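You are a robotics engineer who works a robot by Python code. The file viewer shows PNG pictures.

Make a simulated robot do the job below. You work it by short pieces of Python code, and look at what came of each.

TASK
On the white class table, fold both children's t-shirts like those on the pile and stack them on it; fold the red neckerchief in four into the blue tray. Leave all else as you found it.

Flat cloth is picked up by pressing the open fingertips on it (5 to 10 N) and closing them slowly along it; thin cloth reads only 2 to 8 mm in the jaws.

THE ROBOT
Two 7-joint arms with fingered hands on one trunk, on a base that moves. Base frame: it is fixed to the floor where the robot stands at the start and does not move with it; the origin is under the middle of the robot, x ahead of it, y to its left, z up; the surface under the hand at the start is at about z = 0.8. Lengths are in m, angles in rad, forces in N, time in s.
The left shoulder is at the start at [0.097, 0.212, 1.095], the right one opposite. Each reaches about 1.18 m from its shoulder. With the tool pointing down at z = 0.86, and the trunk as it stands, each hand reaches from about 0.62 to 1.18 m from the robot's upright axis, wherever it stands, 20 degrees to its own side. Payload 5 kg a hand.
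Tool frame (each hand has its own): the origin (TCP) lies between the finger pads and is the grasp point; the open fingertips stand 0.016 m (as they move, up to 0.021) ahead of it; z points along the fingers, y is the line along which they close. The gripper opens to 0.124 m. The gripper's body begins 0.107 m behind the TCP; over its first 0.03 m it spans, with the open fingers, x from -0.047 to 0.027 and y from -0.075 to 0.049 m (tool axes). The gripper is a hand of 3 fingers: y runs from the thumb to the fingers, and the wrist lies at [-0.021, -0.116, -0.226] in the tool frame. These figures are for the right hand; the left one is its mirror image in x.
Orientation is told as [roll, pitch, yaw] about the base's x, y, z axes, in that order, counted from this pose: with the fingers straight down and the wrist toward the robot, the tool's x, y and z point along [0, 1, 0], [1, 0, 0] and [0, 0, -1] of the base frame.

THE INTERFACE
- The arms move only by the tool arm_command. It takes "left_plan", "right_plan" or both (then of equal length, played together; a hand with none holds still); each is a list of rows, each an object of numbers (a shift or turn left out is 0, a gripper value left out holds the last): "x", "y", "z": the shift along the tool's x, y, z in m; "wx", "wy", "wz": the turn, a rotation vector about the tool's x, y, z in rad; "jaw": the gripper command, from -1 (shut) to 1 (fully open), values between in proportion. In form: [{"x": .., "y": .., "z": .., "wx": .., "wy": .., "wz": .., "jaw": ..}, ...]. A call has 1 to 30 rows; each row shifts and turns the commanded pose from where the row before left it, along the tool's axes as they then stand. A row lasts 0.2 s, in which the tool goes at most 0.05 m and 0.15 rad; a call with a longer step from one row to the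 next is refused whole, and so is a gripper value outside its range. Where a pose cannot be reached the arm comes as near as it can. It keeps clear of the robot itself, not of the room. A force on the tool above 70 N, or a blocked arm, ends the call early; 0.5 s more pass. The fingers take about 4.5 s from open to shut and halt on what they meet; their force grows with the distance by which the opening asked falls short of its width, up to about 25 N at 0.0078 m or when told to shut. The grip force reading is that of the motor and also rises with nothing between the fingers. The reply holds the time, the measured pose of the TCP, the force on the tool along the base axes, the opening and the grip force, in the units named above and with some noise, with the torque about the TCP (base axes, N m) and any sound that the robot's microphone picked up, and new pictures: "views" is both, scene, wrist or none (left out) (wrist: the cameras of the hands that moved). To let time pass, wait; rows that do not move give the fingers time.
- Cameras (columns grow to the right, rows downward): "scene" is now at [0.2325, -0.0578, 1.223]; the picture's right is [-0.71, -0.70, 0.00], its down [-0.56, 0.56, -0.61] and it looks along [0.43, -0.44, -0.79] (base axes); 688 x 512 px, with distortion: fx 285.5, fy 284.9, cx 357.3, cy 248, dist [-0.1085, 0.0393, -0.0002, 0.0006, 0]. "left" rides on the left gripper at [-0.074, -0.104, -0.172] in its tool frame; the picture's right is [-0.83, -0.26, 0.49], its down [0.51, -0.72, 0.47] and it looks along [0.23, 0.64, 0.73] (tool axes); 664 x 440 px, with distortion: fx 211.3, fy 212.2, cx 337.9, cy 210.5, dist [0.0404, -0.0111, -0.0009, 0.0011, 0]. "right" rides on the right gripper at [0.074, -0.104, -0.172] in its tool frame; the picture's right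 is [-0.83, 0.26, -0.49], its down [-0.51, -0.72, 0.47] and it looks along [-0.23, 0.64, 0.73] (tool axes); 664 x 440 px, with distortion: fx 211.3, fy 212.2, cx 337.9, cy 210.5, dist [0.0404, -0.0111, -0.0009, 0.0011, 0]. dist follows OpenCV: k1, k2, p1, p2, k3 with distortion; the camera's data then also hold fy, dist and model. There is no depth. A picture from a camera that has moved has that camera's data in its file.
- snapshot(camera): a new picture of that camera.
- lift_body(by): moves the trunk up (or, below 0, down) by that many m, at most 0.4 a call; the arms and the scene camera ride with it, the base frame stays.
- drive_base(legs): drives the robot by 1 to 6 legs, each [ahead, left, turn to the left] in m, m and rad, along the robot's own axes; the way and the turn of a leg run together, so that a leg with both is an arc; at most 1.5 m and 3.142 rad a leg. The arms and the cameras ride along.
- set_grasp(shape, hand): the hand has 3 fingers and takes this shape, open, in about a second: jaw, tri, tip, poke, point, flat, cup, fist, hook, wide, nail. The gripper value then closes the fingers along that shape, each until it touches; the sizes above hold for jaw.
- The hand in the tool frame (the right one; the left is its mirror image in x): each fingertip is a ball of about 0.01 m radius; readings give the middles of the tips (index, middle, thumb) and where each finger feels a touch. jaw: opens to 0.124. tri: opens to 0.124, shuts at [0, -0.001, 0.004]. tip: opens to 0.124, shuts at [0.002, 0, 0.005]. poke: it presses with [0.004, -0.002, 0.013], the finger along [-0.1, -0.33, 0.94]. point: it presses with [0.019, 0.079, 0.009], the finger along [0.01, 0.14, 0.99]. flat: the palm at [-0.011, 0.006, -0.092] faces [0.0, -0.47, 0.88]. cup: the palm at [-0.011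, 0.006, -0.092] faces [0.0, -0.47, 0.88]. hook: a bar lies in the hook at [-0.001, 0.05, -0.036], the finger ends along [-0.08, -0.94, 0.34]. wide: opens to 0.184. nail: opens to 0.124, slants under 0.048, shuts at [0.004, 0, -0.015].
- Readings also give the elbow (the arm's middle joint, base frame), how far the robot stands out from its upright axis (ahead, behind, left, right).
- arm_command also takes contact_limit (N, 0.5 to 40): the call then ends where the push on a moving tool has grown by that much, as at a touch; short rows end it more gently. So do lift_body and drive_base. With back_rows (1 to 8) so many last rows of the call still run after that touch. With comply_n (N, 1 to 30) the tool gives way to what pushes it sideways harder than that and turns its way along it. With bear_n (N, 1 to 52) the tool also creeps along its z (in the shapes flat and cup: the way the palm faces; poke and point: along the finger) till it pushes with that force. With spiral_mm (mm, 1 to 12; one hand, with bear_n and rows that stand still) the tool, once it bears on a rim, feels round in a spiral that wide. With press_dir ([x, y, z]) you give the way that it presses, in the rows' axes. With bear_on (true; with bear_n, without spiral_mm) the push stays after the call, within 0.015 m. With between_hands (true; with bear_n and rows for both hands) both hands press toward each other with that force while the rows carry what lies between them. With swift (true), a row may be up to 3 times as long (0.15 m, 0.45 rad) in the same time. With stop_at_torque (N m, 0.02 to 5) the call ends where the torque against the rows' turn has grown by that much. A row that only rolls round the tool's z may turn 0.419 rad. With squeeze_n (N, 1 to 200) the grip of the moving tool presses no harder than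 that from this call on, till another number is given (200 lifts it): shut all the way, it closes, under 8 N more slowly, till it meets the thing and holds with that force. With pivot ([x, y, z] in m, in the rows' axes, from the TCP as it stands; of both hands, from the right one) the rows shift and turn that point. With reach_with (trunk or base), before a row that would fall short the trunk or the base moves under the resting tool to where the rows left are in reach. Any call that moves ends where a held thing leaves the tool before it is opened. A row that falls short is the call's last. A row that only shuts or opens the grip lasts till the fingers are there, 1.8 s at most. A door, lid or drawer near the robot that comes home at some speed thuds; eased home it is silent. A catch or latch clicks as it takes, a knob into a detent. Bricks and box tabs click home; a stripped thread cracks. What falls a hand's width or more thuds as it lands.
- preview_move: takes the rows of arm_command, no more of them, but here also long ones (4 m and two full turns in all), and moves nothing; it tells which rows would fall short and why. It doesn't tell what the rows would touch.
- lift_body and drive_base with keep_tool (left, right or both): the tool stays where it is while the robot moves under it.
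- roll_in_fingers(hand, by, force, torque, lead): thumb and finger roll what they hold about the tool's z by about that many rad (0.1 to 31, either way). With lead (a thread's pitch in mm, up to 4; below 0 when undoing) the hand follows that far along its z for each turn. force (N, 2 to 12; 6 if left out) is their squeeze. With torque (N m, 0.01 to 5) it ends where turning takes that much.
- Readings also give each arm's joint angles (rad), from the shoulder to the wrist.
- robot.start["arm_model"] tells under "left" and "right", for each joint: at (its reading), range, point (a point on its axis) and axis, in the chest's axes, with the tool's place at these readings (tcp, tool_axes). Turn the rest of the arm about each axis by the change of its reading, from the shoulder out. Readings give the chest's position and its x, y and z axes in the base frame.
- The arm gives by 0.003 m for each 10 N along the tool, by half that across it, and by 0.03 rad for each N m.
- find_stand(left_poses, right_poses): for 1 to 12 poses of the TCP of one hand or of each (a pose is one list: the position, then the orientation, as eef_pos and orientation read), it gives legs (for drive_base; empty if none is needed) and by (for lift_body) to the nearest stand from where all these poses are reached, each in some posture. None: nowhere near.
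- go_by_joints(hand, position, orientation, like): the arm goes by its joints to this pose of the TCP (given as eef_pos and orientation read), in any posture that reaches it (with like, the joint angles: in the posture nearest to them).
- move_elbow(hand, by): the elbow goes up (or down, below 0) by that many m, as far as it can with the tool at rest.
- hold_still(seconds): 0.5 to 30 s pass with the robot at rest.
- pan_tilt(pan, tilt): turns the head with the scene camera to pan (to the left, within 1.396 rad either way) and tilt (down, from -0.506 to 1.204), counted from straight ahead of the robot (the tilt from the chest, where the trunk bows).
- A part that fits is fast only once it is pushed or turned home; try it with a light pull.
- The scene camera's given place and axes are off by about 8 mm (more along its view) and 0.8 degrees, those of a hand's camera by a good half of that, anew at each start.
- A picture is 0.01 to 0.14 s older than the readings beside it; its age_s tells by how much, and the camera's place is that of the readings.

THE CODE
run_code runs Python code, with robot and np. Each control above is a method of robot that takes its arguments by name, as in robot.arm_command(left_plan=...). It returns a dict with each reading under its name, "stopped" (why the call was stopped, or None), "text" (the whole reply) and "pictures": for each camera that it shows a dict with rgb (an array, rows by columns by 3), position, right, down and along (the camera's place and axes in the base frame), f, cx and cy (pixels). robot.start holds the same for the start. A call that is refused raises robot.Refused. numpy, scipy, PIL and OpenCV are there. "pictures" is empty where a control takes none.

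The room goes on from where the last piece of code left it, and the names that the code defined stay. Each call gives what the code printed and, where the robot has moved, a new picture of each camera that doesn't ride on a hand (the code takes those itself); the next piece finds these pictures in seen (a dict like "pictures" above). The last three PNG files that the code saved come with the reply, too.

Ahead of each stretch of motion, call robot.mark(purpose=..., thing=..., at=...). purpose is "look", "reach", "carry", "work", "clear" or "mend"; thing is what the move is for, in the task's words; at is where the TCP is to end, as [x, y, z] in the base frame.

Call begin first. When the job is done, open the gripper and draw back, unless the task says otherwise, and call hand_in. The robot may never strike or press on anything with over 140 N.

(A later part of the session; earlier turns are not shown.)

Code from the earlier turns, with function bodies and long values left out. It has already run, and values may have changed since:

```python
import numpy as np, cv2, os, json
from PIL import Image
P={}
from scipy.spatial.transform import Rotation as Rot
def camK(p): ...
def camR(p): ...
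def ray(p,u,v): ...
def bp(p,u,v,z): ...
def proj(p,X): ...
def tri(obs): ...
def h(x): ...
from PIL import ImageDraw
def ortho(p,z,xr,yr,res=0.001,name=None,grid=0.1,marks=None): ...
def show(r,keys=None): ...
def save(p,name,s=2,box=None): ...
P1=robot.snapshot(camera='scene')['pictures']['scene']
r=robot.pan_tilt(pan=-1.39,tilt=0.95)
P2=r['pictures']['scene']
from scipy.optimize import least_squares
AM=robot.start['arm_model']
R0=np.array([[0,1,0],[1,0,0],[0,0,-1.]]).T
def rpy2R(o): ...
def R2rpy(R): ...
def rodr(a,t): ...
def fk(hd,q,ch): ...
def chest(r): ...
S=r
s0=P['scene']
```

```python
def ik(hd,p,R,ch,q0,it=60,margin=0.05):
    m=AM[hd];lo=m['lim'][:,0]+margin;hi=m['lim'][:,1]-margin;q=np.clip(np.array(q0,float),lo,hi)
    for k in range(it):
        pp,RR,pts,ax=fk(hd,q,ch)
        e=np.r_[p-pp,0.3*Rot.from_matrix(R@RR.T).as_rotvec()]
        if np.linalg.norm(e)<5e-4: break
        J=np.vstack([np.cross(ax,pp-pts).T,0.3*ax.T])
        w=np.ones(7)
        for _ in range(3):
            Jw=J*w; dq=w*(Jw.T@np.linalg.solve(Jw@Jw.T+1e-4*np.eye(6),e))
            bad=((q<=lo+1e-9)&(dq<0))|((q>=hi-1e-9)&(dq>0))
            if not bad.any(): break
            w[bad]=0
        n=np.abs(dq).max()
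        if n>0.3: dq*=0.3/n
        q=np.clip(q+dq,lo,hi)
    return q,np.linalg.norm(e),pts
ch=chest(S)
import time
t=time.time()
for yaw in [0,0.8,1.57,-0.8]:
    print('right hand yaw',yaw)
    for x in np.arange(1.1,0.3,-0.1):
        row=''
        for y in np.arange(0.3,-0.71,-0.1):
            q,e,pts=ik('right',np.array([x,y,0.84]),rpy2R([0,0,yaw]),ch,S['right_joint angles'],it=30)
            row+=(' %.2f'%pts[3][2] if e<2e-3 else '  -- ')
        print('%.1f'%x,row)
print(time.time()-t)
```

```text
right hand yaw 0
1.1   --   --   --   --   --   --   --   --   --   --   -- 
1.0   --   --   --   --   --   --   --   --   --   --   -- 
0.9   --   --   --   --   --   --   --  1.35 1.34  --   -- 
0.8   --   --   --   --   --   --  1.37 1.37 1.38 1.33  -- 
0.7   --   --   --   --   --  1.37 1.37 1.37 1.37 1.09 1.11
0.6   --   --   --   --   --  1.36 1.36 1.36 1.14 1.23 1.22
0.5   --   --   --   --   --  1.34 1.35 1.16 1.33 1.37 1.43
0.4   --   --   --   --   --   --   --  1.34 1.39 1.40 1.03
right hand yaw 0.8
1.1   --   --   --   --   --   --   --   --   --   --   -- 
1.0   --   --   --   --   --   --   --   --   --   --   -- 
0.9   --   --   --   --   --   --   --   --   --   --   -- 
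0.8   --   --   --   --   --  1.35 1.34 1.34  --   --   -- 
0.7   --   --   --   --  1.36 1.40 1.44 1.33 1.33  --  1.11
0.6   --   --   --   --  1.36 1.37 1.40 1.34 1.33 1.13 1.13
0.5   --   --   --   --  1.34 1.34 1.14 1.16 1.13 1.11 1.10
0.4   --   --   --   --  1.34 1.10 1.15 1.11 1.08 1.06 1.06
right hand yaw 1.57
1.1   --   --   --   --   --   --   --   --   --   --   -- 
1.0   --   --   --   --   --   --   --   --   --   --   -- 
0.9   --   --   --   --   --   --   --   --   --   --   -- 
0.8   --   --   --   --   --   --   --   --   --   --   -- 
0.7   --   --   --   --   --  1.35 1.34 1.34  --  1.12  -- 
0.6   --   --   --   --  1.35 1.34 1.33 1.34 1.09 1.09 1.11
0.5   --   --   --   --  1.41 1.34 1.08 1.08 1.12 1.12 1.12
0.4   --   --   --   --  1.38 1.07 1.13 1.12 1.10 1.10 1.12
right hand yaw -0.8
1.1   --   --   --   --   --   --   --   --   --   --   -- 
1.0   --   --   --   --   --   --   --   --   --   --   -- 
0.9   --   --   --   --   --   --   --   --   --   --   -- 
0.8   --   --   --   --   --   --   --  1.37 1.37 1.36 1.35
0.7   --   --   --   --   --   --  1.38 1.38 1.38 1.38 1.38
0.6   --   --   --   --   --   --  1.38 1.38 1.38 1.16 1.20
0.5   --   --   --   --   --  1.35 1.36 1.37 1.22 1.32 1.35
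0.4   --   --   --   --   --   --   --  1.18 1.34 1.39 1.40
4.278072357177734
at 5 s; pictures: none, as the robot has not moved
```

```python
def rodrB(a,t):
    K=np.array([[0,-a[2],a[1]],[a[2],0,-a[0]],[-a[1],a[0],0]]); return np.eye(3)+np.sin(t)[:,None,None]*K+(1-np.cos(t))[:,None,None]*(K@K)
def fkB(hd,Q,ch):
    m=AM[hd];n=len(Q);R=np.tile(ch[1],(n,1,1));t=np.tile(ch[0],(n,1));pts=np.zeros((n,7,3));ax=np.zeros((n,7,3))
    for i in range(7):
        pts[:,i]=R@m['Pn'][i]+t; ax[:,i]=R@m['A'][i]
        Ri=rodrB(m['A'][i],Q[:,i]-m['q0'][i]); t=t+np.einsum('nij,nj->ni',R,m['Pn'][i]-Ri@m['Pn'][i]); R=R@Ri
    return R@np.array(m['tcp'])+t,R@m['Rt'],pts,ax
def ikB(hd,p,R,ch,n=60,it=50,margin=0.08,seed=0):
    m=AM[hd];lo=m['lim'][:,0]+margin;hi=m['lim'][:,1]-margin
    Q=np.random.default_rng(seed).uniform(lo,hi,(n,7))
    for k in range(it):
        pp,RR,pts,ax=fkB(hd,Q,ch)
        e=np.concatenate([p-pp,0.3*Rot.from_matrix(R@RR.transpose(0,2,1)).as_rotvec()],1)
        J=np.concatenate([np.cross(ax,pp[:,None]-pts),0.3*ax],2).transpose(0,2,1)
        w=np.ones((n,7))
        for _ in range(2):
            Jw=J*w[:,None,:]; dq=np.einsum('nij,ni->nj',Jw,np.linalg.solve(Jw@Jw.transpose(0,2,1)+3e-4*np.eye(6),e[...,None])[...,0])
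            w[((Q<=lo+1e-9)&(dq<0))|((Q>=hi-1e-9)&(dq>0))]=0
        dq*=np.minimum(1,0.5/np.maximum(np.abs(dq).max(1),1e-9))[:,None]
        Q=np.clip(Q+dq,lo,hi)
    ok=np.linalg.norm(e,axis=1)<2e-3
    return Q[ok],pts[ok]
ch0=chest(robot.start)
for nm,c in(('high',ch),('start',ch0)):
  for yaw in [0,0.8,1.57]:
    print(nm,'right hand yaw',yaw)
    for x in np.arange(1.1,0.3,-0.1):
        row=''
        for y in np.arange(0.3,-0.61,-0.15):
            Q,pts=ikB('right',np.array([x,y,0.84]),rpy2R([0,0,yaw]),c,n=30,it=30)
            row+=(' %.2f-%.2f'%(pts[:,3,2].min(),pts[:,3,2].max()) if len(Q) else '    --    ')
        print('%.1f'%x,row)
```

```text
high right hand yaw 0
1.1     --        --        --        --        --        --        --    
1.0     --        --     1.08-1.27 1.05-1.29 1.06-1.29 1.12-1.24    --    
0.9     --     1.02-1.32 0.97-1.35 0.95-1.36 0.96-1.36 0.99-1.34 1.05-1.29
0.8  1.02-1.31 0.94-1.38 0.91-1.39 0.90-1.38 0.91-1.38 0.93-1.42 0.97-1.36
0.7  0.95-1.36 0.90-1.38 0.88-1.40 0.86-1.37 0.88-1.43 0.89-1.47 0.91-1.43
0.6  0.91-1.38 0.87-1.42 0.87-1.33 0.84-1.37 0.86-1.46 0.86-1.49 0.88-1.48
0.5  0.88-1.36 0.85-1.45 0.84-1.30 0.84-1.37 0.87-1.47 0.84-1.49 0.86-1.50
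0.4  0.87-1.30 0.84-1.43 0.85-1.28    --        --     0.84-1.48 0.85-1.50
high right hand yaw 0.8
1.1     --        --        --        --        --        --        --    
1.0     --        --        --     1.19-1.20    --        --        --    
0.9     --     1.04-1.30 1.00-1.33 0.99-1.33 1.01-1.32 1.08-1.27    --    
0.8  1.01-1.32 0.95-1.36 0.93-1.37 0.92-1.37 0.94-1.38 0.97-1.38 1.05-1.29
0.7  0.94-1.38 0.90-1.40 0.88-1.39 0.88-1.38 0.89-1.44 0.92-1.44 0.97-1.40
0.6  0.90-1.36 0.88-1.42 0.85-1.38 0.86-1.42 0.86-1.46 0.88-1.48 0.92-1.45
0.5  0.88-1.34 0.87-1.34 0.84-1.35 0.85-1.43 0.84-1.43 0.86-1.49 0.90-1.48
0.4  0.86-1.31 0.85-1.31 0.85-1.31    --     0.84-1.43 0.85-1.45 0.89-1.46
high right hand yaw 1.57
1.1     --        --        --        --        --        --        --    
1.0     --        --        --        --        --        --        --    
0.9     --        --     1.13-1.23 1.12-1.24    --        --        --    
0.8  1.11-1.25 1.02-1.32 0.99-1.34 0.98-1.34 1.00-1.33 1.07-1.28    --    
0.7  0.99-1.34 0.94-1.37 0.92-1.38 0.92-1.37 0.94-1.39 0.99-1.35 1.07-1.29
0.6  0.93-1.39 0.89-1.40 0.87-1.39 0.88-1.40 0.91-1.41 0.96-1.45 1.02-1.40
0.5  0.89-1.42 0.86-1.42 0.85-1.39 0.86-1.42 0.90-1.48 0.95-1.48 1.00-1.44
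0.4  0.87-1.40 0.85-1.40 0.84-1.37 0.86-1.44 0.90-1.49 0.95-1.50 1.00-1.47
start right hand yaw 0
1.1     --        --     1.00-1.14 0.96-1.18 0.97-1.17 1.08-1.08    --    
1.0     --     0.91-1.22 0.86-1.26 0.85-1.26 0.88-1.26 0.94-1.25 0.95-1.19
0.9  0.92-1.23 0.82-1.30 0.79-1.31 0.79-1.30 0.83-1.29 0.89-1.31 0.85-1.29
0.8  0.84-1.31 0.77-1.33 0.77-1.35 0.74-1.31 0.77-1.35 0.79-1.37 0.79-1.36
0.7  0.80-1.27 0.86-1.31 0.81-1.37 0.75-1.33 0.79-1.39 0.79-1.41 0.75-1.39
0.6  0.96-1.26 0.96-1.29 0.90-1.31 0.80-1.36 0.73-1.42 0.80-1.44 0.72-1.43
0.5  1.04-1.23 1.04-1.26    --        --        --     0.81-1.45 0.72-1.43
0.4  1.10-1.20 1.12-1.24    --        --        --        --     0.71-1.45
start right hand yaw 0.8
1.1     --        --        --        --        --        --        --    
1.0     --     0.94-1.20 0.90-1.22 0.89-1.23 0.91-1.22 0.99-1.16    --    
0.9  0.90-1.24 0.84-1.28 0.81-1.29 0.81-1.27 0.83-1.29 0.87-1.27 0.95-1.21
0.8  0.82-1.30 0.78-1.33 0.75-1.20 0.75-1.29 0.76-1.34 0.80-1.33 0.85-1.30
0.7  0.77-1.37 0.74-1.38 0.74-1.34 0.72-1.35 0.73-1.39 0.76-1.39 0.81-1.36
0.6  0.74-1.37 0.72-1.38 0.72-1.34 0.79-1.39 0.72-1.42 0.75-1.42 0.79-1.40
0.5  0.76-1.36 0.74-1.37    --        --     0.88-1.44 0.74-1.45 0.78-1.43
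0.4  0.80-1.33    --        --        --        --     0.73-1.46 0.78-1.45
start right hand yaw 1.57
1.1     --        --        --        --        --        --        --    
1.0     --        --        --        --        --        --        --    
0.9  1.03-1.14 0.92-1.22 0.88-1.24 0.88-1.23 0.92-1.23 0.99-1.17    --    
0.8  0.88-1.26 0.82-1.29 0.81-1.29 0.82-1.27 0.85-1.30 0.91-1.28 0.99-1.20
0.7  0.81-1.32 0.77-1.34 0.77-1.32 0.79-1.31 0.82-1.35 0.87-1.34 0.94-1.29
0.6  0.76-1.37 0.74-1.38 0.74-1.34 0.75-1.36 0.79-1.39 0.85-1.38 0.92-1.33
0.5  0.73-1.38 0.72-1.38 0.72-1.30 0.73-1.40 0.78-1.37 0.83-1.30 0.91-1.32
0.4  0.75-1.38 0.71-1.38    --        --        --     0.83-1.30 0.91-1.34
at 5 s; pictures: none, as the robot has not moved
```

```python
robot.mark(purpose='look',thing='the room to the right of the table',at=list(S['right_eef_pos']))
r=robot.pan_tilt(pan=-1.39,tilt=0.2); P3=r['pictures']['scene']; save(P3,'b.png')
ZT=0.825
a=bp(P1,h(277),h(795),ZT); b=bp(P1,h(935),h(567),ZT); print(a,b,np.arctan2(a[1]-b[1],a[0]-b[0])-np.pi/2)
a=bp(s0,h(75),h(840),ZT); b=bp(s0,h(1175),h(455),ZT); print(a,b,np.arctan2(a[1]-b[1],a[0]-b[0])-np.pi/2)
```

```text
[0.55045191 0.20154326 0.825     ] [ 0.21445313 -0.53089899  0.825     ] -0.4300962927464125
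[0.54375784 0.20143356 0.825     ] [ 0.16112227 -0.63693775  0.825     ] -0.42816627393191453
at 6 s; pictures: scene, b.png
```

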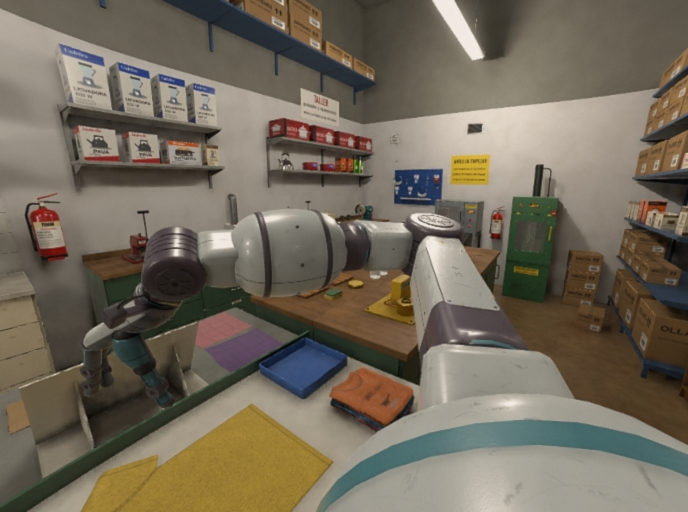

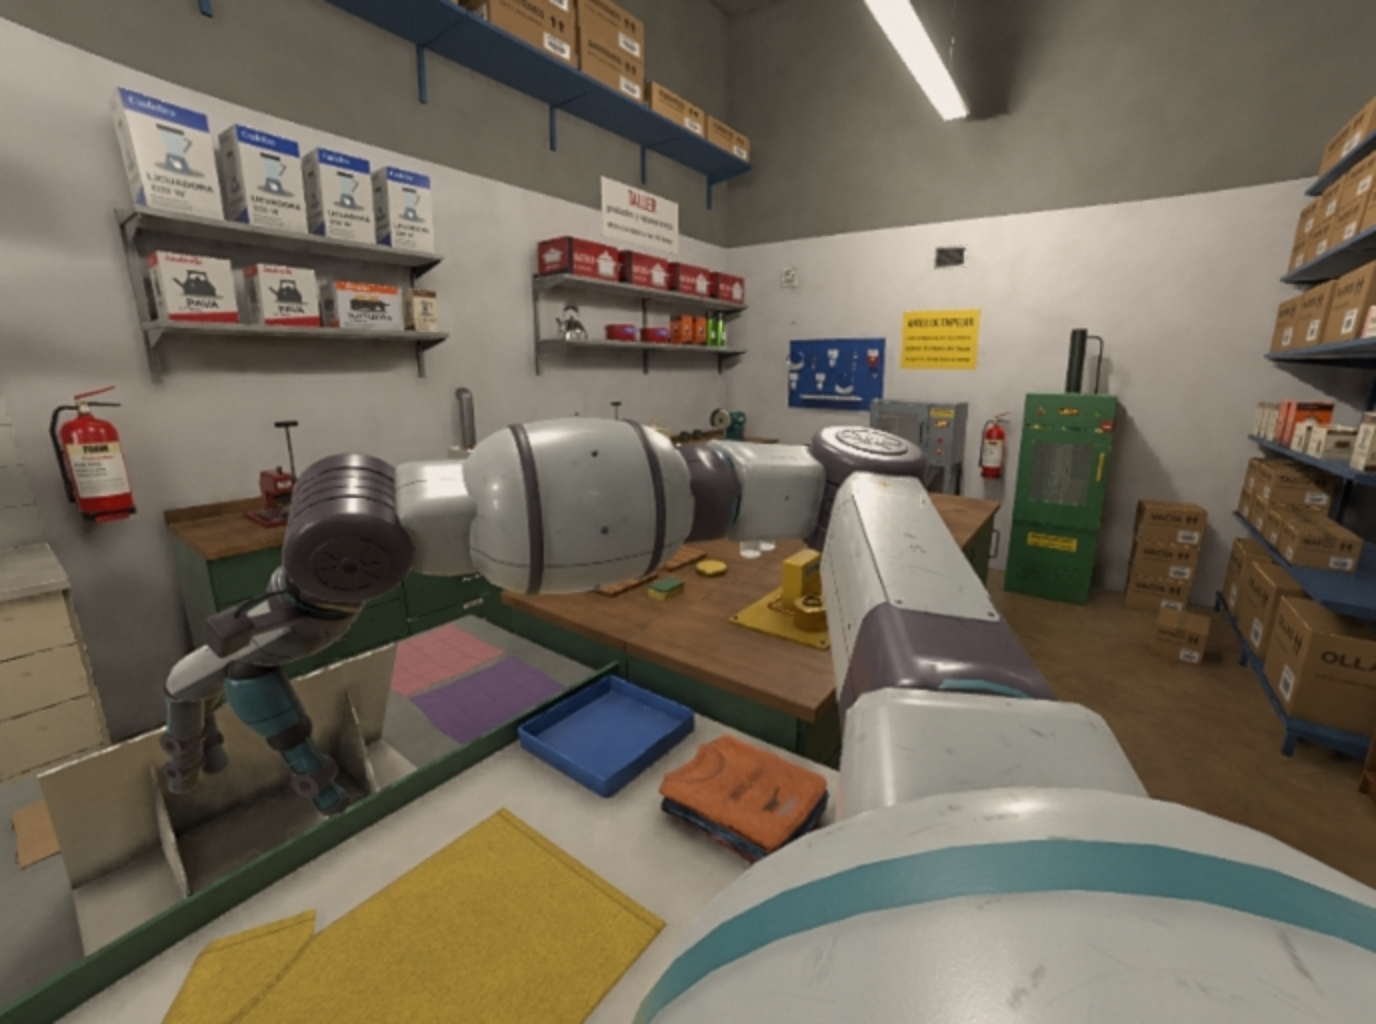

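```python
TH=-0.429
RT=Rot.from_euler('z',TH).as_matrix()
def W(u,v,z): return RT@np.array([u,v,z],float)   # table frame -> base
def T(p): return RT.T@np.array(p,float)
def leg_to(S,u,v,hd=TH):
    x,y,a=S['robot x, y, heading']; g=W(u,v,0)[:2]-np.array([x,y]); c,s=np.cos(a),np.sin(a)
    d=np.array([c*g[0]+s*g[1],-s*g[0]+c*g[1]]); f=hd-a
    if abs(f)>1e-3:
        M=np.array([[np.sin(f),-(1-np.cos(f))],[1-np.cos(f),np.sin(f)]])/f; d=np.linalg.solve(M,d)
    return [float(d[0]),float(d[1]),float(f)]
def orthoT(p,z,ur,vr,res=0.001,name=None,grid=0.1,marks=None,gain=1.0):
    q=dict(p); 
    for k in('position','right','down','along'): q[k]=RT.T@np.array(p[k])
    if gain!=1: q['rgb']=np.clip(p['rgb']*gain,0,255).astype(np.uint8)
    return ortho(q,z,ur,vr,res,name,grid,marks)
def snap(c='scene'): return robot.snapshot(camera=c)['pictures'][c]
S=r
lg=leg_to(S,0.04,-0.31); print(lg)
robot.mark(purpose='reach',thing='yellow t-shirt',at=list(W(0.6,-0.72,1.2)))
robot.pan_tilt(pan=0,tilt=0.85)
S=robot.drive_base(legs=[lg]); show(S,['stopped','robot x','eef','elbow','chest','stands'])
print(T([*S['robot x, y, heading'][:2],0]))
P4=snap(); save(P4,'a.png'); orthoT(P4,ZT,(0.35,1.1),(-1.05,0.45),0.0011,'o.png',gain=1.2);
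```

```text
[-0.021722137035269033, -0.31342714436309416, -0.427]
stopped None
left_eef_pos [0.5678, -0.5682, 1.186]
left_elbow [0.5029, -0.1232, 1.182]
right_eef_pos [0.2564, -0.9041, 1.1967]
right_elbow [-0.2941, -0.9551, 1.4101]
robot x, y, heading [-0.089, -0.3017, -0.425]
stands out [0.8, 0.26, 0.5, 0.77]
chest position [-0.0619, -0.3131, 1.3252]
chest axes [[0.862, -0.3912, -0.3223], [0.4135, 0.9105, 0.0005], [0.2932, -0.1337, 0.9466]]
[ 0.04456061 -0.31138118  0.        ]
at 12 s; pictures: scene, a.png, o.png
```

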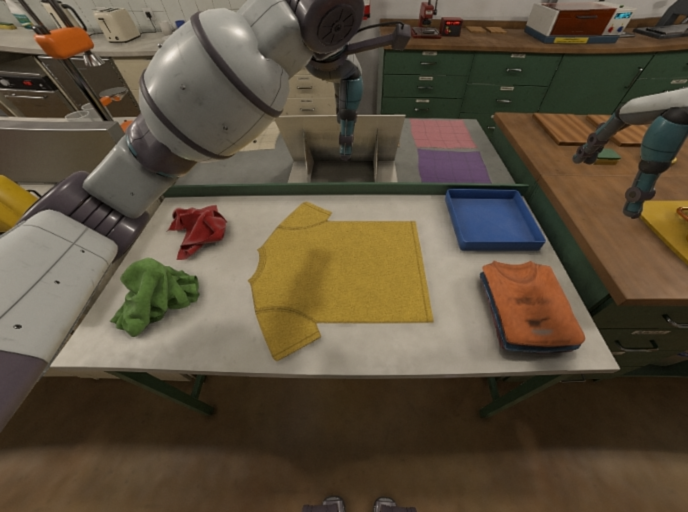

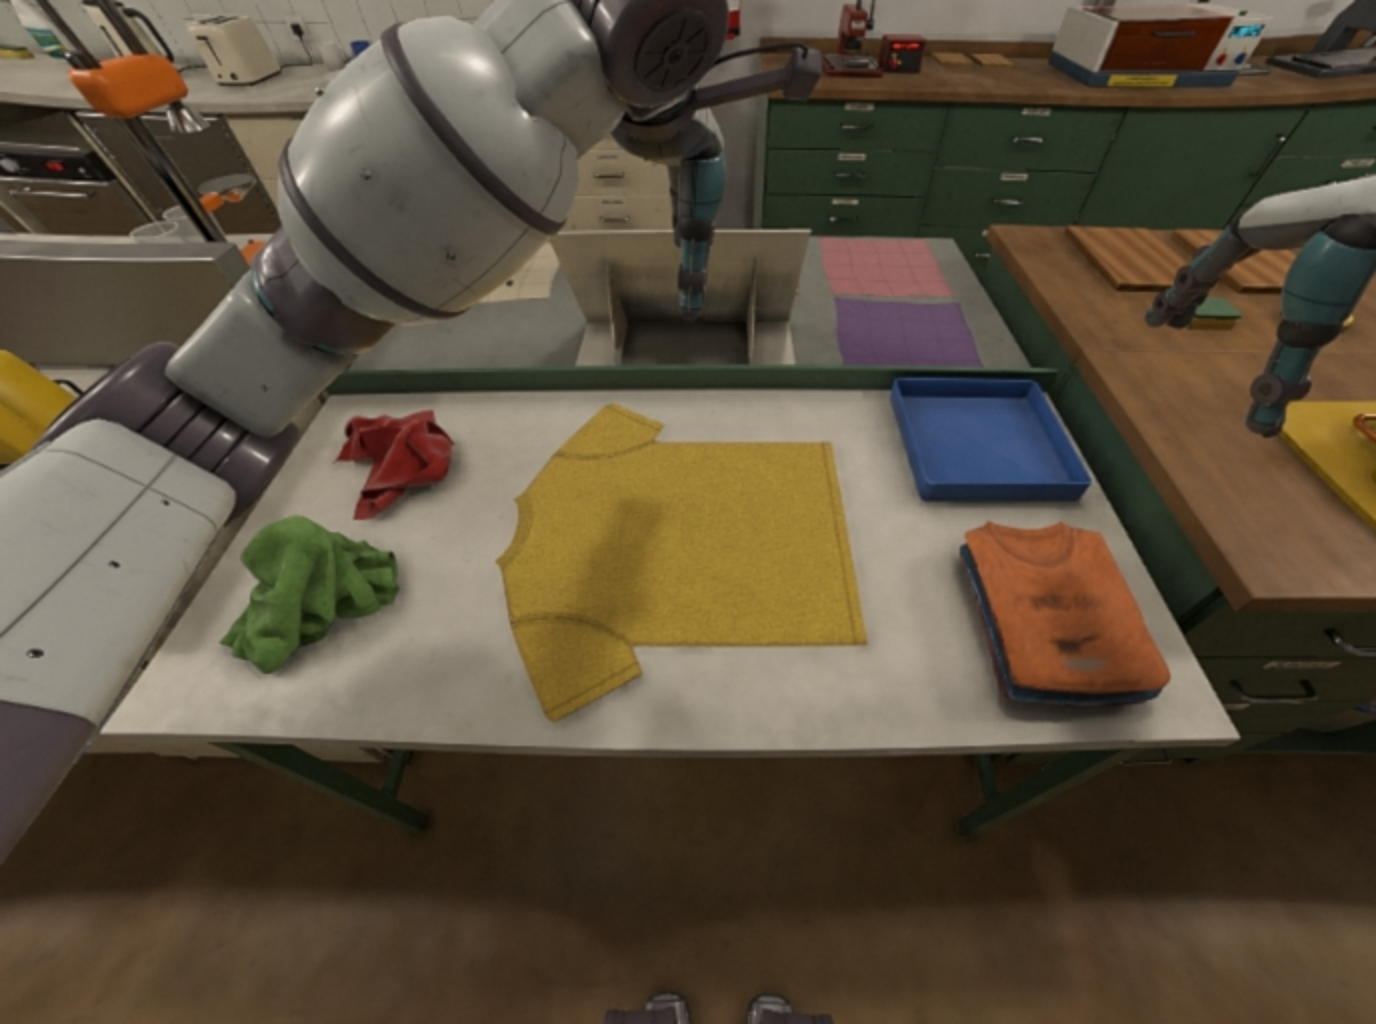

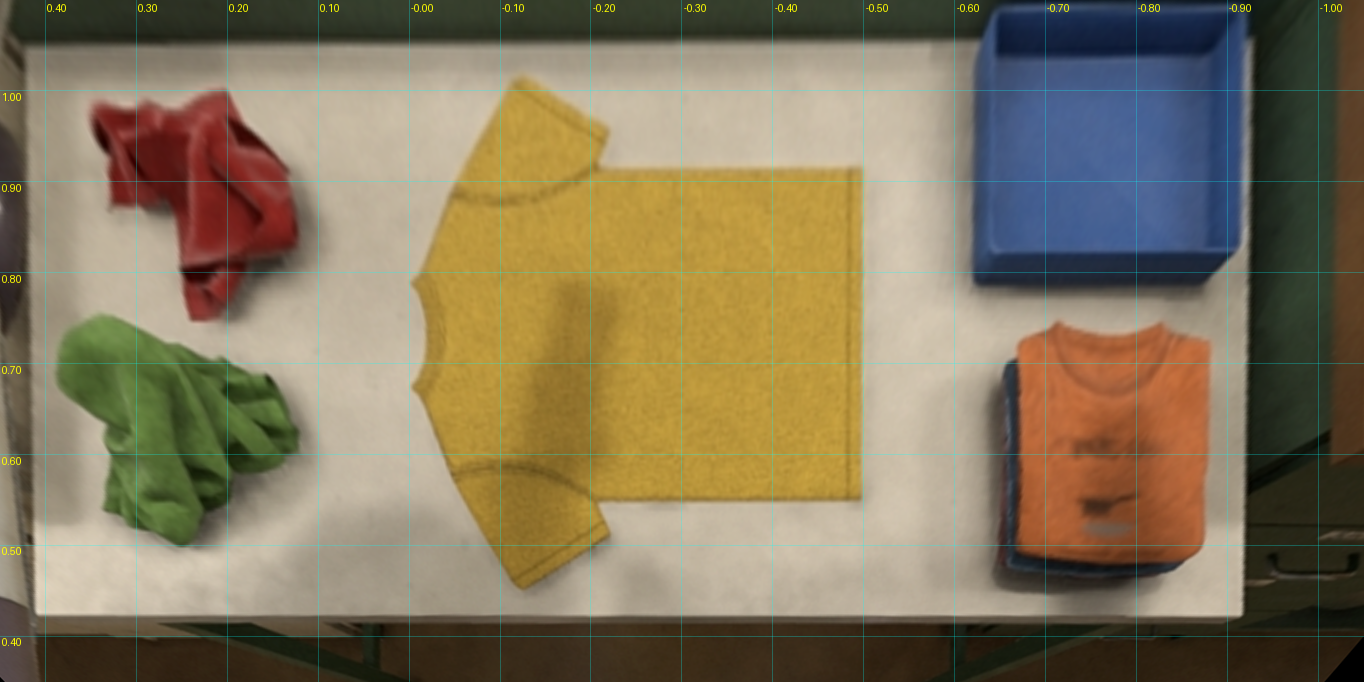

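```python
OBS=[]
def add(p,cam,d):
    for k,(u,v) in d.items(): OBS.append((p,cam,k,h(u),h(v)))
add(s0,'scene',dict(nF=(586,348),nN=(607,415),sNt=(811,554),sNb=(879,468),aN=(846,446),hN=(1072,377),hF=(901,225),aF=(713,259),sFb=(714,241),sFt=(630,236),cNL=(75,840),cFL=(228,314)))
add(P1,'scene',dict(nF=(582,450),nN=(598,509),sNt=(735,615),sNb=(789,551),aN=(769,535),hN=(945,474),hF=(832,334),aF=(681,369),sFb=(683,352),sFt=(617,346),cNL=(277,795),cFL=(306,413)))
add(P2,'scene',dict(nF=(318,558),nN=(366,605),sNt=(555,631),sNb=(574,546),hF=(520,327),aF=(384,427),sFb=(379,410),sFt=(304,436)))
add(P3,'scene',dict(hF=(502,808),hN=(665,924),sFb=(315,910),aF=(314,935),sFt=(200,944)))
add(P4,'scene',dict(nF=(515,499),nN=(497,561),sNt=(553,721),sNb=(641,675),aN=(633,646),hN=(867,644),hF=(830,442),aF=(655,441),sFb=(663,426),sFt=(611,403),cFL=(329,394)))
add(P['right'],'right',dict(nF=(550,388),nN=(430,447),hF=(931,688),aN=(442,860),cFL=(495,81)))
add(P['left'],'left',dict(cFL=(693,263)))
CAL={c:np.zeros(6) for c in('scene','left','right')}
def fix(p,c,cal=None):
    k=(cal or CAL)[c]; R=camR(p); q=dict(p); q['position']=np.array(p['position'])+R.T@k[:3]
    R2=Rot.from_rotvec(k[3:]).as_matrix()@R; q['right'],q['down'],q['along']=R2; return q
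def bundle(zprior=None,ANCH=()):
    names=sorted({o[2] for o in OBS}); x0=[ZT]+[0]*18
    for n in names:
        o=[o for o in OBS if o[2]==n][0]; x0+=list(bp(o[0],o[3],o[4],ZT)[:2])
    def un(x): return x[0],{c:x[1+6*i:7+6*i] for i,c in enumerate(('scene','left','right'))},{n:x[19+2*i:21+2*i] for i,n in enumerate(names)}
    def f(x):
        z,cal,pt=un(x); res=[]
        for p,c,n,u,v in OBS: res+=list((proj(fix(p,c,cal),[*pt[n],z+(0 if n[0]=='c' else 0.002)])[0]-[u,v])/1.0)
        for p,c,X,u,v in ANCH: res+=list((proj(fix(p,c,cal),X)[0]-[u,v])/2.0)
        for c in cal:
            s=1 if c=='scene' else 0.6; res+=list(cal[c][:3]/(0.006*s))+list(cal[c][3:]/(0.01*s))
        if zprior: res.append((z-zprior)/0.002)
        return np.array(res)
    o=least_squares(f,x0,x_scale=0.01); z,cal,pt=un(o.x); print('rms',np.sqrt(np.mean(o.fun**2)),'z',z,{c:cal[c].round(4) for c in cal})
    return z,cal,{n:T([*pt[n],z]).round(4) for n in pt}
z,cal,pt=bundle(); print(pt)
```

```text
rms 0.515713024989318 z 0.8040013217994068 {'scene': array([-0.0024,  0.0065,  0.0037,  0.0135,  0.0116,  0.0087]), 'left': array([-0.0052,  0.0016,  0.0007,  0.003 ,  0.0085,  0.003 ]), 'right': array([ 0.0012,  0.0015,  0.0023,  0.0022, -0.0029, -0.0067])}
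{'aF': array([ 0.9052, -0.1916,  0.804 ]), 'aN': array([ 0.539 , -0.1974,  0.804 ]), 'cFL': array([1.0343, 0.4442, 0.804 ]), 'cNL': array([0.4062, 0.433 , 0.804 ]), 'hF': array([ 0.9066, -0.4846,  0.804 ]), 'hN': array([ 0.5458, -0.489 ,  0.804 ]), 'nF': array([0.7772, 0.01  , 0.804 ]), 'nN': array([0.6615, 0.0104, 0.804 ]), 'sFb': array([ 0.945 , -0.2065,  0.804 ]), 'sFt': array([ 1.0066, -0.1023,  0.804 ]), 'sNb': array([ 0.5033, -0.2125,  0.804 ]), 'sNt': array([ 0.4415, -0.1125,  0.804 ])}
at 12 s; pictures: none, as the robot has not moved
```

```python
CAL=cal; ZT=0.81
def Rt(yaw=0,pitch=0,roll=0): return RT@Rot.from_euler('xyz',[roll,pitch,yaw]).as_matrix()@R0
def pose(u,v,z,yaw=0,pitch=0,roll=0): return (W(u,v,z),Rt(yaw,pitch,roll))
def cur(hd): return (np.array(S[hd+'_eef_pos']),rpy2R(S[hd+'_orientation']))
def curT(hd):
    p,R=cur(hd); e=Rot.from_matrix(RT.T@R@R0.T).as_euler('xyz'); return np.r_[T(p),e[2],e[1],e[0]]
def J(w): return float(np.clip(-1+2*w/0.124,-1,1))
def interp(a,b,s): return (a[0]+(b[0]-a[0])*s, a[1]@Rot.from_rotvec(s*Rot.from_matrix(a[1].T@b[1]).as_rotvec()).as_matrix())
def nsteps(a,b,dl,dr): return max(1,int(np.ceil(max(np.linalg.norm(b[0]-a[0])/dl,np.linalg.norm(Rot.from_matrix(a[1].T@b[1]).as_rotvec())/dr)-1e-9)))
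def torows(p0,seq):
    rows=[];a=p0
    for b in seq:
        d=a[1].T@(b[0]-a[0]); w=Rot.from_matrix(a[1].T@b[1]).as_rotvec()
        rows.append(dict(x=float(d[0]),y=float(d[1]),z=float(d[2]),wx=float(w[0]),wy=float(w[1]),wz=float(w[2]))); a=b
    return rows
def plan(way,dl=0.04,dr=0.13,jaw=None):
    """way: {hand:[pose,...]} equal lengths; jaw: {hand: value | list per waypoint}"""
    hs=list(way); n=len(way[hs[0]]); prev={k:cur(k) for k in hs}; seq={k:[] for k in hs}; jw={k:[] for k in hs}
    for i in range(n):
        d=dl[i] if isinstance(dl,(list,tuple)) else dl
        m=max(nsteps(prev[k],way[k][i],d,dr) for k in hs)
        for k in hs:
            seq[k]+=[interp(prev[k],way[k][i],(j+1)/m) for j in range(m)]; prev[k]=way[k][i]
            v=(jaw or {}).get(k); v=v[i] if isinstance(v,(list,tuple)) else v
            jw[k]+=[v]*m
    out={}
    for k in hs:
        rows=torows(cur(k),seq[k])
        for r_,v in zip(rows,jw[k]):
            if v is not None: r_['jaw']=float(v)
        out[k+'_plan']=rows
    return out
def brief(r=None):
    r=r or S; print('t',r['time'],'stopped',r['stopped'])
    for k in('left','right'):
        print(' ',k,curT(k).round(4),'F',r[k+'_contact_force'],'w',r[k+'_gripper_width'],'g',r[k+'_gripper_force'],'elb',T(r[k+'_elbow']).round(2))
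def run(pl,**kw):
    global S
    n=len(next(iter(pl.values())))
    for i in range(0,n,30):
        S=robot.arm_command(**{k:v[i:i+30] for k,v in pl.items()},**kw)
        if S['stopped']: break
    brief(); return S
def prev(pl):
    r=robot.preview_move(**{k:v[:30] for k,v in pl.items()}); print(len(next(iter(pl.values()))),'rows;',r['text'])
pl=plan({'left':[pose(0.485,-0.122,0.88),pose(0.485,-0.122,0.825)],'right':[pose(0.578,-0.465,0.88),pose(0.578,-0.465,0.825)]},jaw={'left':J(0.04),'right':J(0.04)})
prev(pl)
```

```text
13 rows; left hand would fall short: row 11 (row 11: joint 4 at its end (1 is at the shoulder); short by 0.039 m and 0.0 rad; another posture of the arm reaches the last pose; with reach_with the robot looks for a place from which the rows are in reach)
left fingertips at the last pose, as now bent (base frame): [[0.451, -0.35, 0.821], [0.463, -0.328, 0.82], [0.325, -0.282, 0.823]]
right fingertips at the last pose, as now bent (base frame): [[0.401, -0.685, 0.821], [0.391, -0.708, 0.82], [0.267, -0.633, 0.823]]
at 12 s; pictures: scene
```

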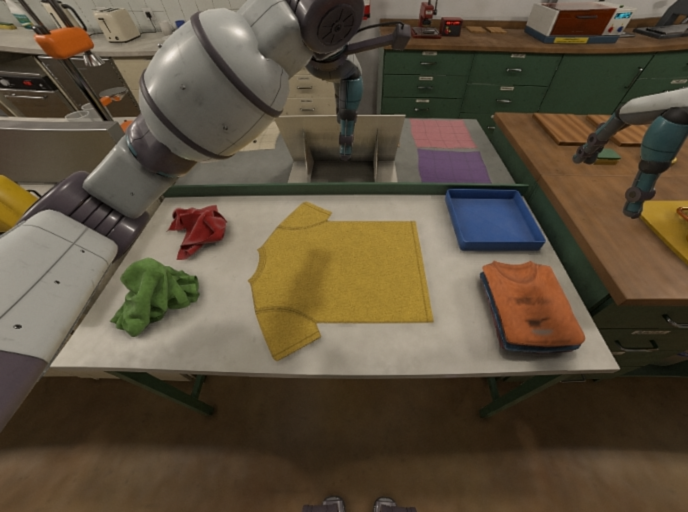

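```python
for yaw in(-0.25,-0.4,-0.55):
    pl=plan({'left':[pose(0.485,-0.127,0.88,yaw),pose(0.485,-0.127,0.82,yaw)]},jaw={'left':J(0.04)})
    prev(pl)
```

```text
13 rows; every row is in reach
left fingertips at the last pose, as now bent (base frame): [[0.438, -0.368, 0.816], [0.455, -0.349, 0.815], [0.333, -0.271, 0.818]]
13 rows; every row is in reach
left fingertips at the last pose, as now bent (base frame): [[0.43, -0.375, 0.816], [0.449, -0.359, 0.815], [0.34, -0.264, 0.818]]
13 rows; every row is in reach
left fingertips at the last pose, as now bent (base frame): [[0.421, -0.381, 0.816], [0.442, -0.368, 0.815], [0.348, -0.257, 0.818]]
at 12 s; pictures: scene
```

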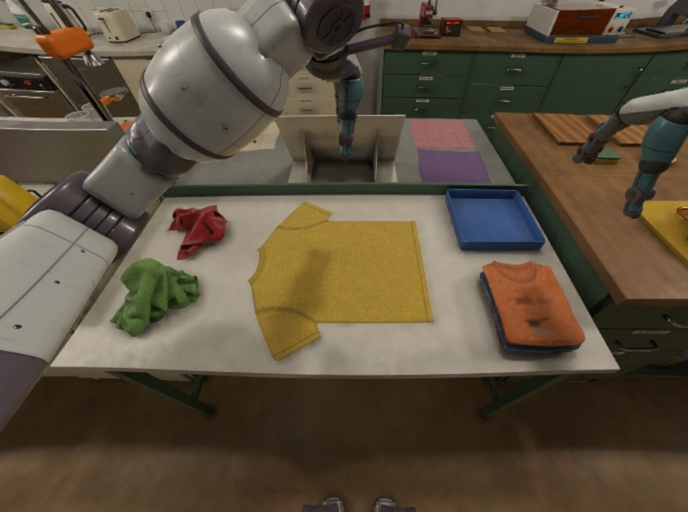

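```python
robot.mark(purpose='reach',thing='yellow t-shirt, near sleeve and hem corner',at=list(W(0.485,-0.127,0.83)))
pl=plan({'left':[pose(0.485,-0.127,0.87,-0.25)],'right':[pose(0.578,-0.462,0.87)]},dl=0.035,jaw={'left':J(0.04),'right':J(0.04)})
run(pl); show(S,['fingertips','joint'])
A={c:snap(c) for c in('scene','left','right')}
save(A['left'],'l.png'); save(A['right'],'r.png'); save(A['scene'],'a.png',3,(150,120,560,420))
```

```text
t 15.6 stopped None
  left [ 0.485  -0.1268  0.8698 -0.25   -0.002   0.001 ] F [0.3, -0.4, -0.7] w 0.0399 g 0.0 elb [0.21 0.33 1.13]
  right [ 0.5783 -0.4615  0.8708  0.003  -0.002   0.    ] F [-0.1, 0.1, 0.2] w 0.0399 g 0.1 elb [ 0.46 -0.83  1.38]
left_fingertips [[-0.0083, 0.0299, 0.0053], [0.0146, 0.0293, 0.0054], [0.0001, -0.0309, 0.0041]]
left_joint angles [0.815, 1.166, -1.108, 2.494, 0.326, -1.203, 1.107]
right_fingertips [[0.0078, 0.029, 0.0056], [-0.0152, 0.0305, 0.0052], [0.0001, -0.0296, 0.0034]]
right_joint angles [-1.011, 2.398, 0.665, 2.327, 0.4, -1.112, 2.053]
left joints allow a turn about the tool's z of [4.712, -0.873]
right joints allow a turn about the tool's z of [0.873, -3.142]
at 16 s; pictures: scene, l.png, r.png, a.png
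```

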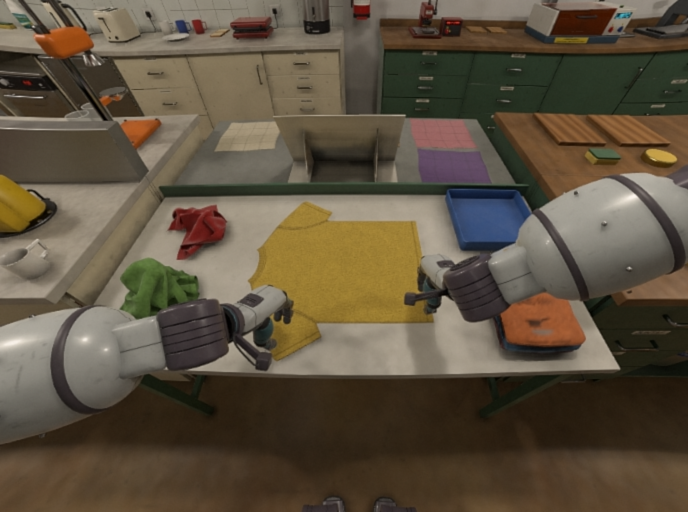

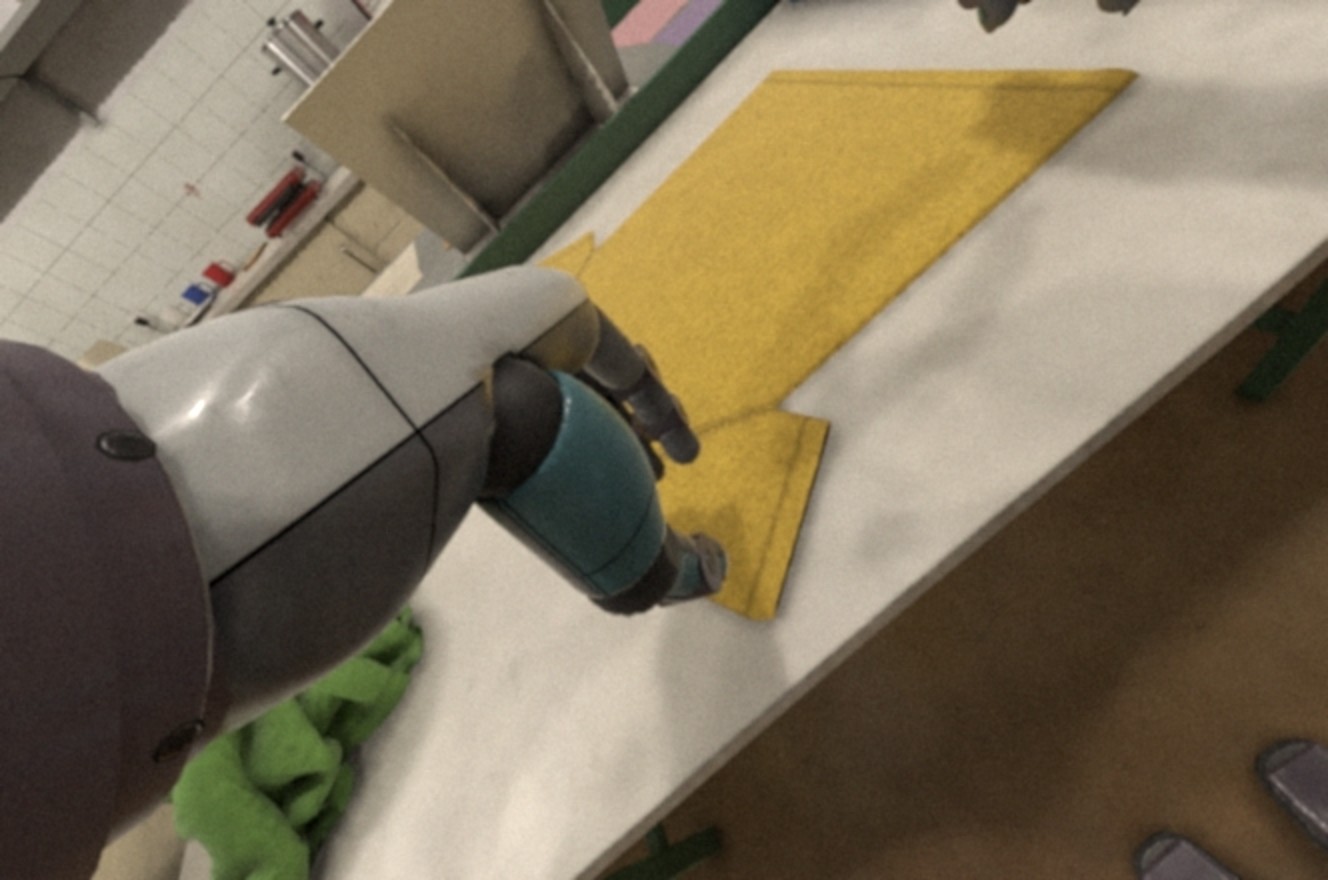

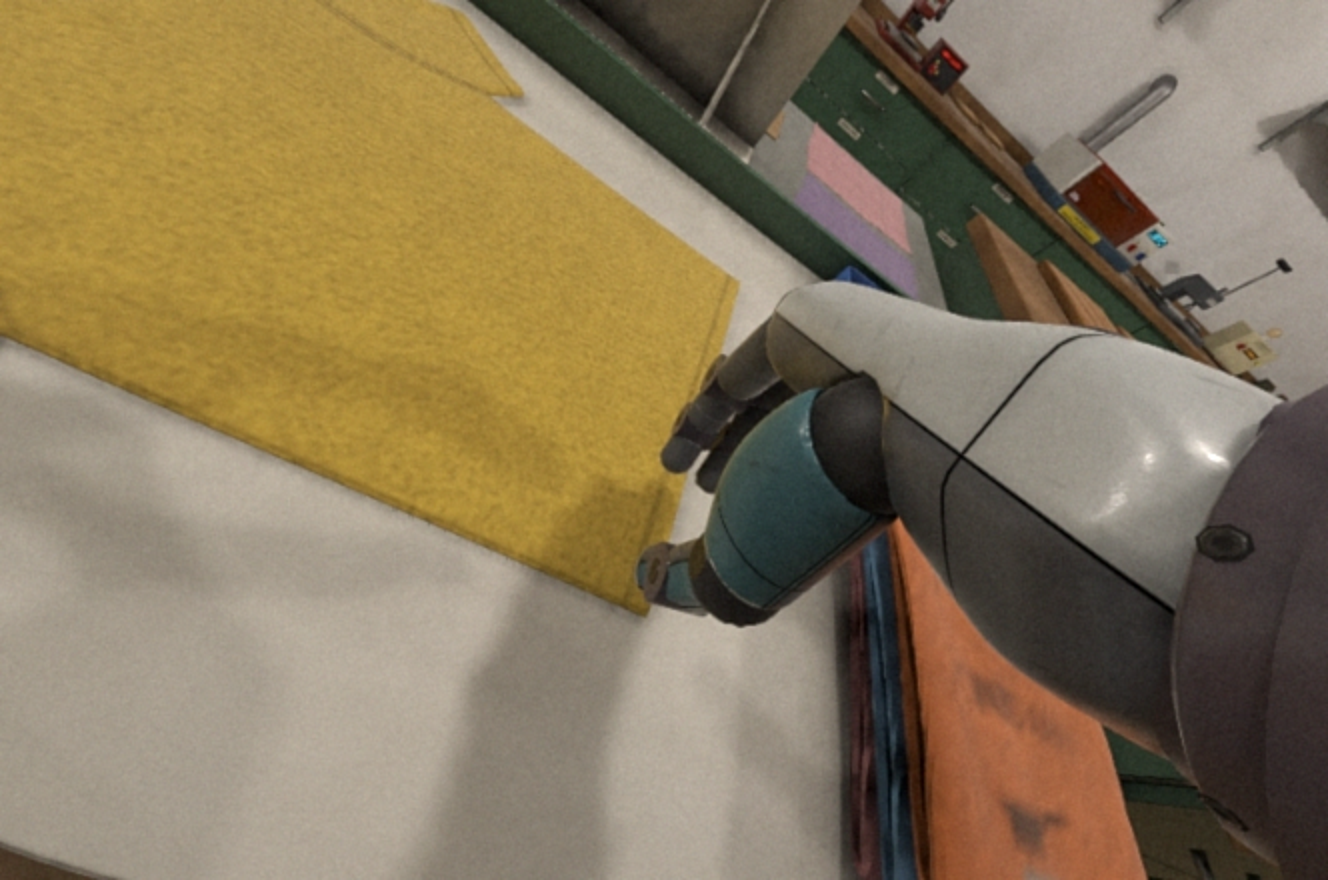

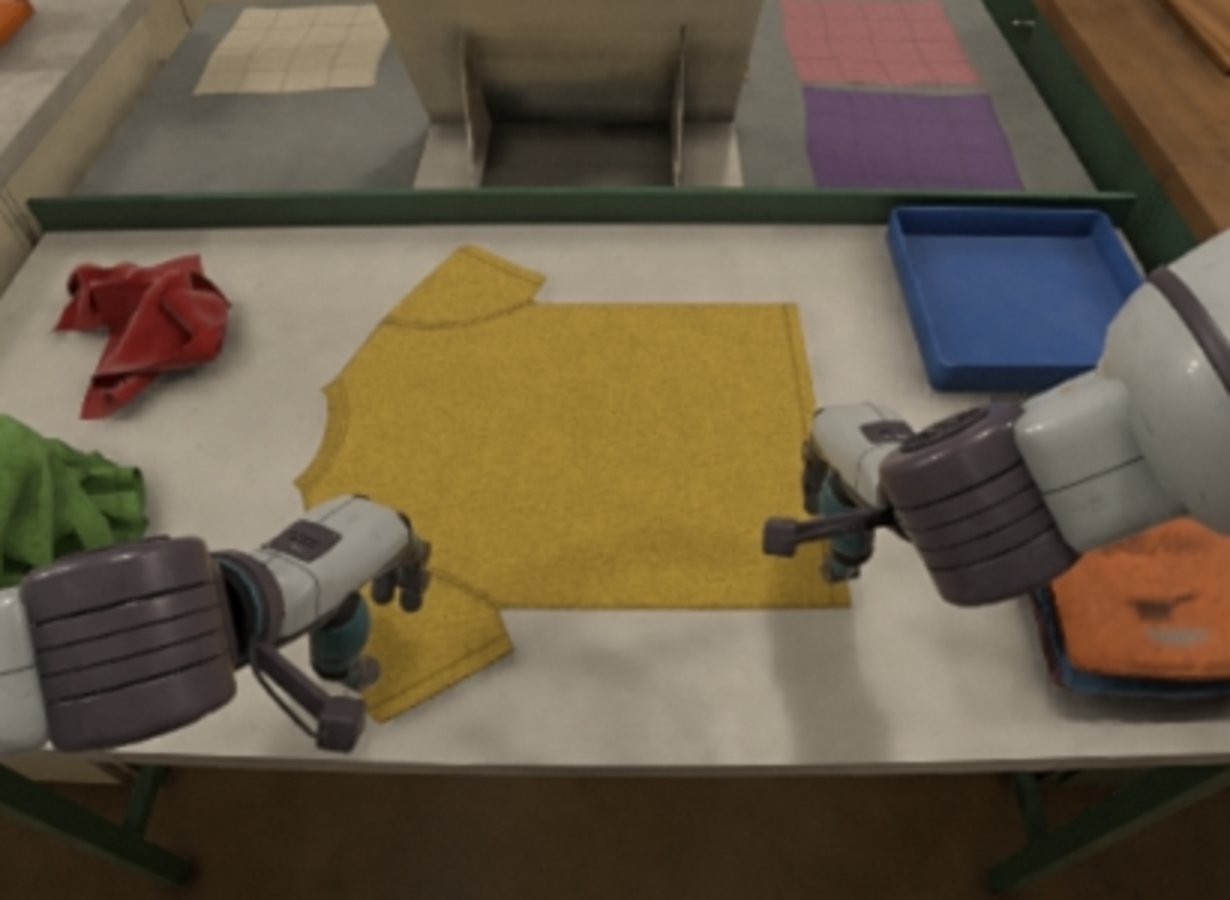

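```python
add(A['left'],'left',dict(hN=(1139,72),hF=(770,70),sFb=(594,231),aF=(594,250),aN=(777,406),sNb=(830,421),sNt=(773,621)))
add(A['right'],'right',dict(hN=(647,617),hF=(739,281),sFb=(523,96),aF=(490,98),sFt=(462,9)))
z,cal,pt=bundle(); print(pt); CAL=cal; ZT=z
def tips(hd):
    p,R=cur(hd); return np.array([T(p+R@np.array(t)) for t in S[hd+'_fingertips']]).round(4)
print(tips('left'),tips('right'))
def overlay(p,c,pts,name,s=3,box=None):
    a=p['rgb']; box=box or (0,0,a.shape[1],a.shape[0]); a=a[box[1]:box[3],box[0]:box[2]]
    I=Image.fromarray(a).resize((int(a.shape[1]*s),int(a.shape[0]*s)),Image.BICUBIC); d=ImageDraw.Draw(I)
    for X in pts:
        u,v=proj(fix(p,c),W(*X))[0]; u=(u-box[0]+0.5)*s; v=(v-box[1]+0.5)*s; d.ellipse([u-3,v-3,u+3,v+3],outline=(255,0,255))
    I.save(name)
al=list(tips('left'))+list(tips('right'))
overlay(A['scene'],'scene',al,'a.png',5,(230,240,480,380))
overlay(A['left'],'left',al,'l.png',3,(260,0,664,340))
```

```text
rms 0.5903927979944247 z 0.8047376427781616 {'scene': array([-0.0012,  0.0055,  0.0038,  0.0146,  0.0134,  0.0091]), 'left': array([-0.0093,  0.0031,  0.0042,  0.0034,  0.0102, -0.004 ]), 'right': array([ 0.003 ,  0.0015,  0.0024,  0.0025, -0.0007, -0.0091])}
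{'aF': array([ 0.9034, -0.1907,  0.8047]), 'aN': array([ 0.5393, -0.1977,  0.8047]), 'cFL': array([1.0335, 0.4451, 0.8047]), 'cNL': array([0.4058, 0.4326, 0.8047]), 'hF': array([ 0.9051, -0.4826,  0.8047]), 'hN': array([ 0.5452, -0.4884,  0.8047]), 'nF': array([0.7772, 0.0099, 0.8047]), 'nN': array([0.6617, 0.0103, 0.8047]), 'sFb': array([ 0.9427, -0.2049,  0.8047]), 'sFt': array([ 1.006 , -0.1013,  0.8047]), 'sNb': array([ 0.5039, -0.2124,  0.8047]), 'sNt': array([ 0.4405, -0.1131,  0.8047])}
[[ 0.5119 -0.1422  0.8646]
 [ 0.517  -0.1199  0.8645]
 [ 0.4551 -0.119   0.8656]] [[ 0.6072 -0.4536  0.8653]
 [ 0.6088 -0.4766  0.8657]
 [ 0.5487 -0.4615  0.8673]]
at 16 s; pictures: a.png, l.png
```

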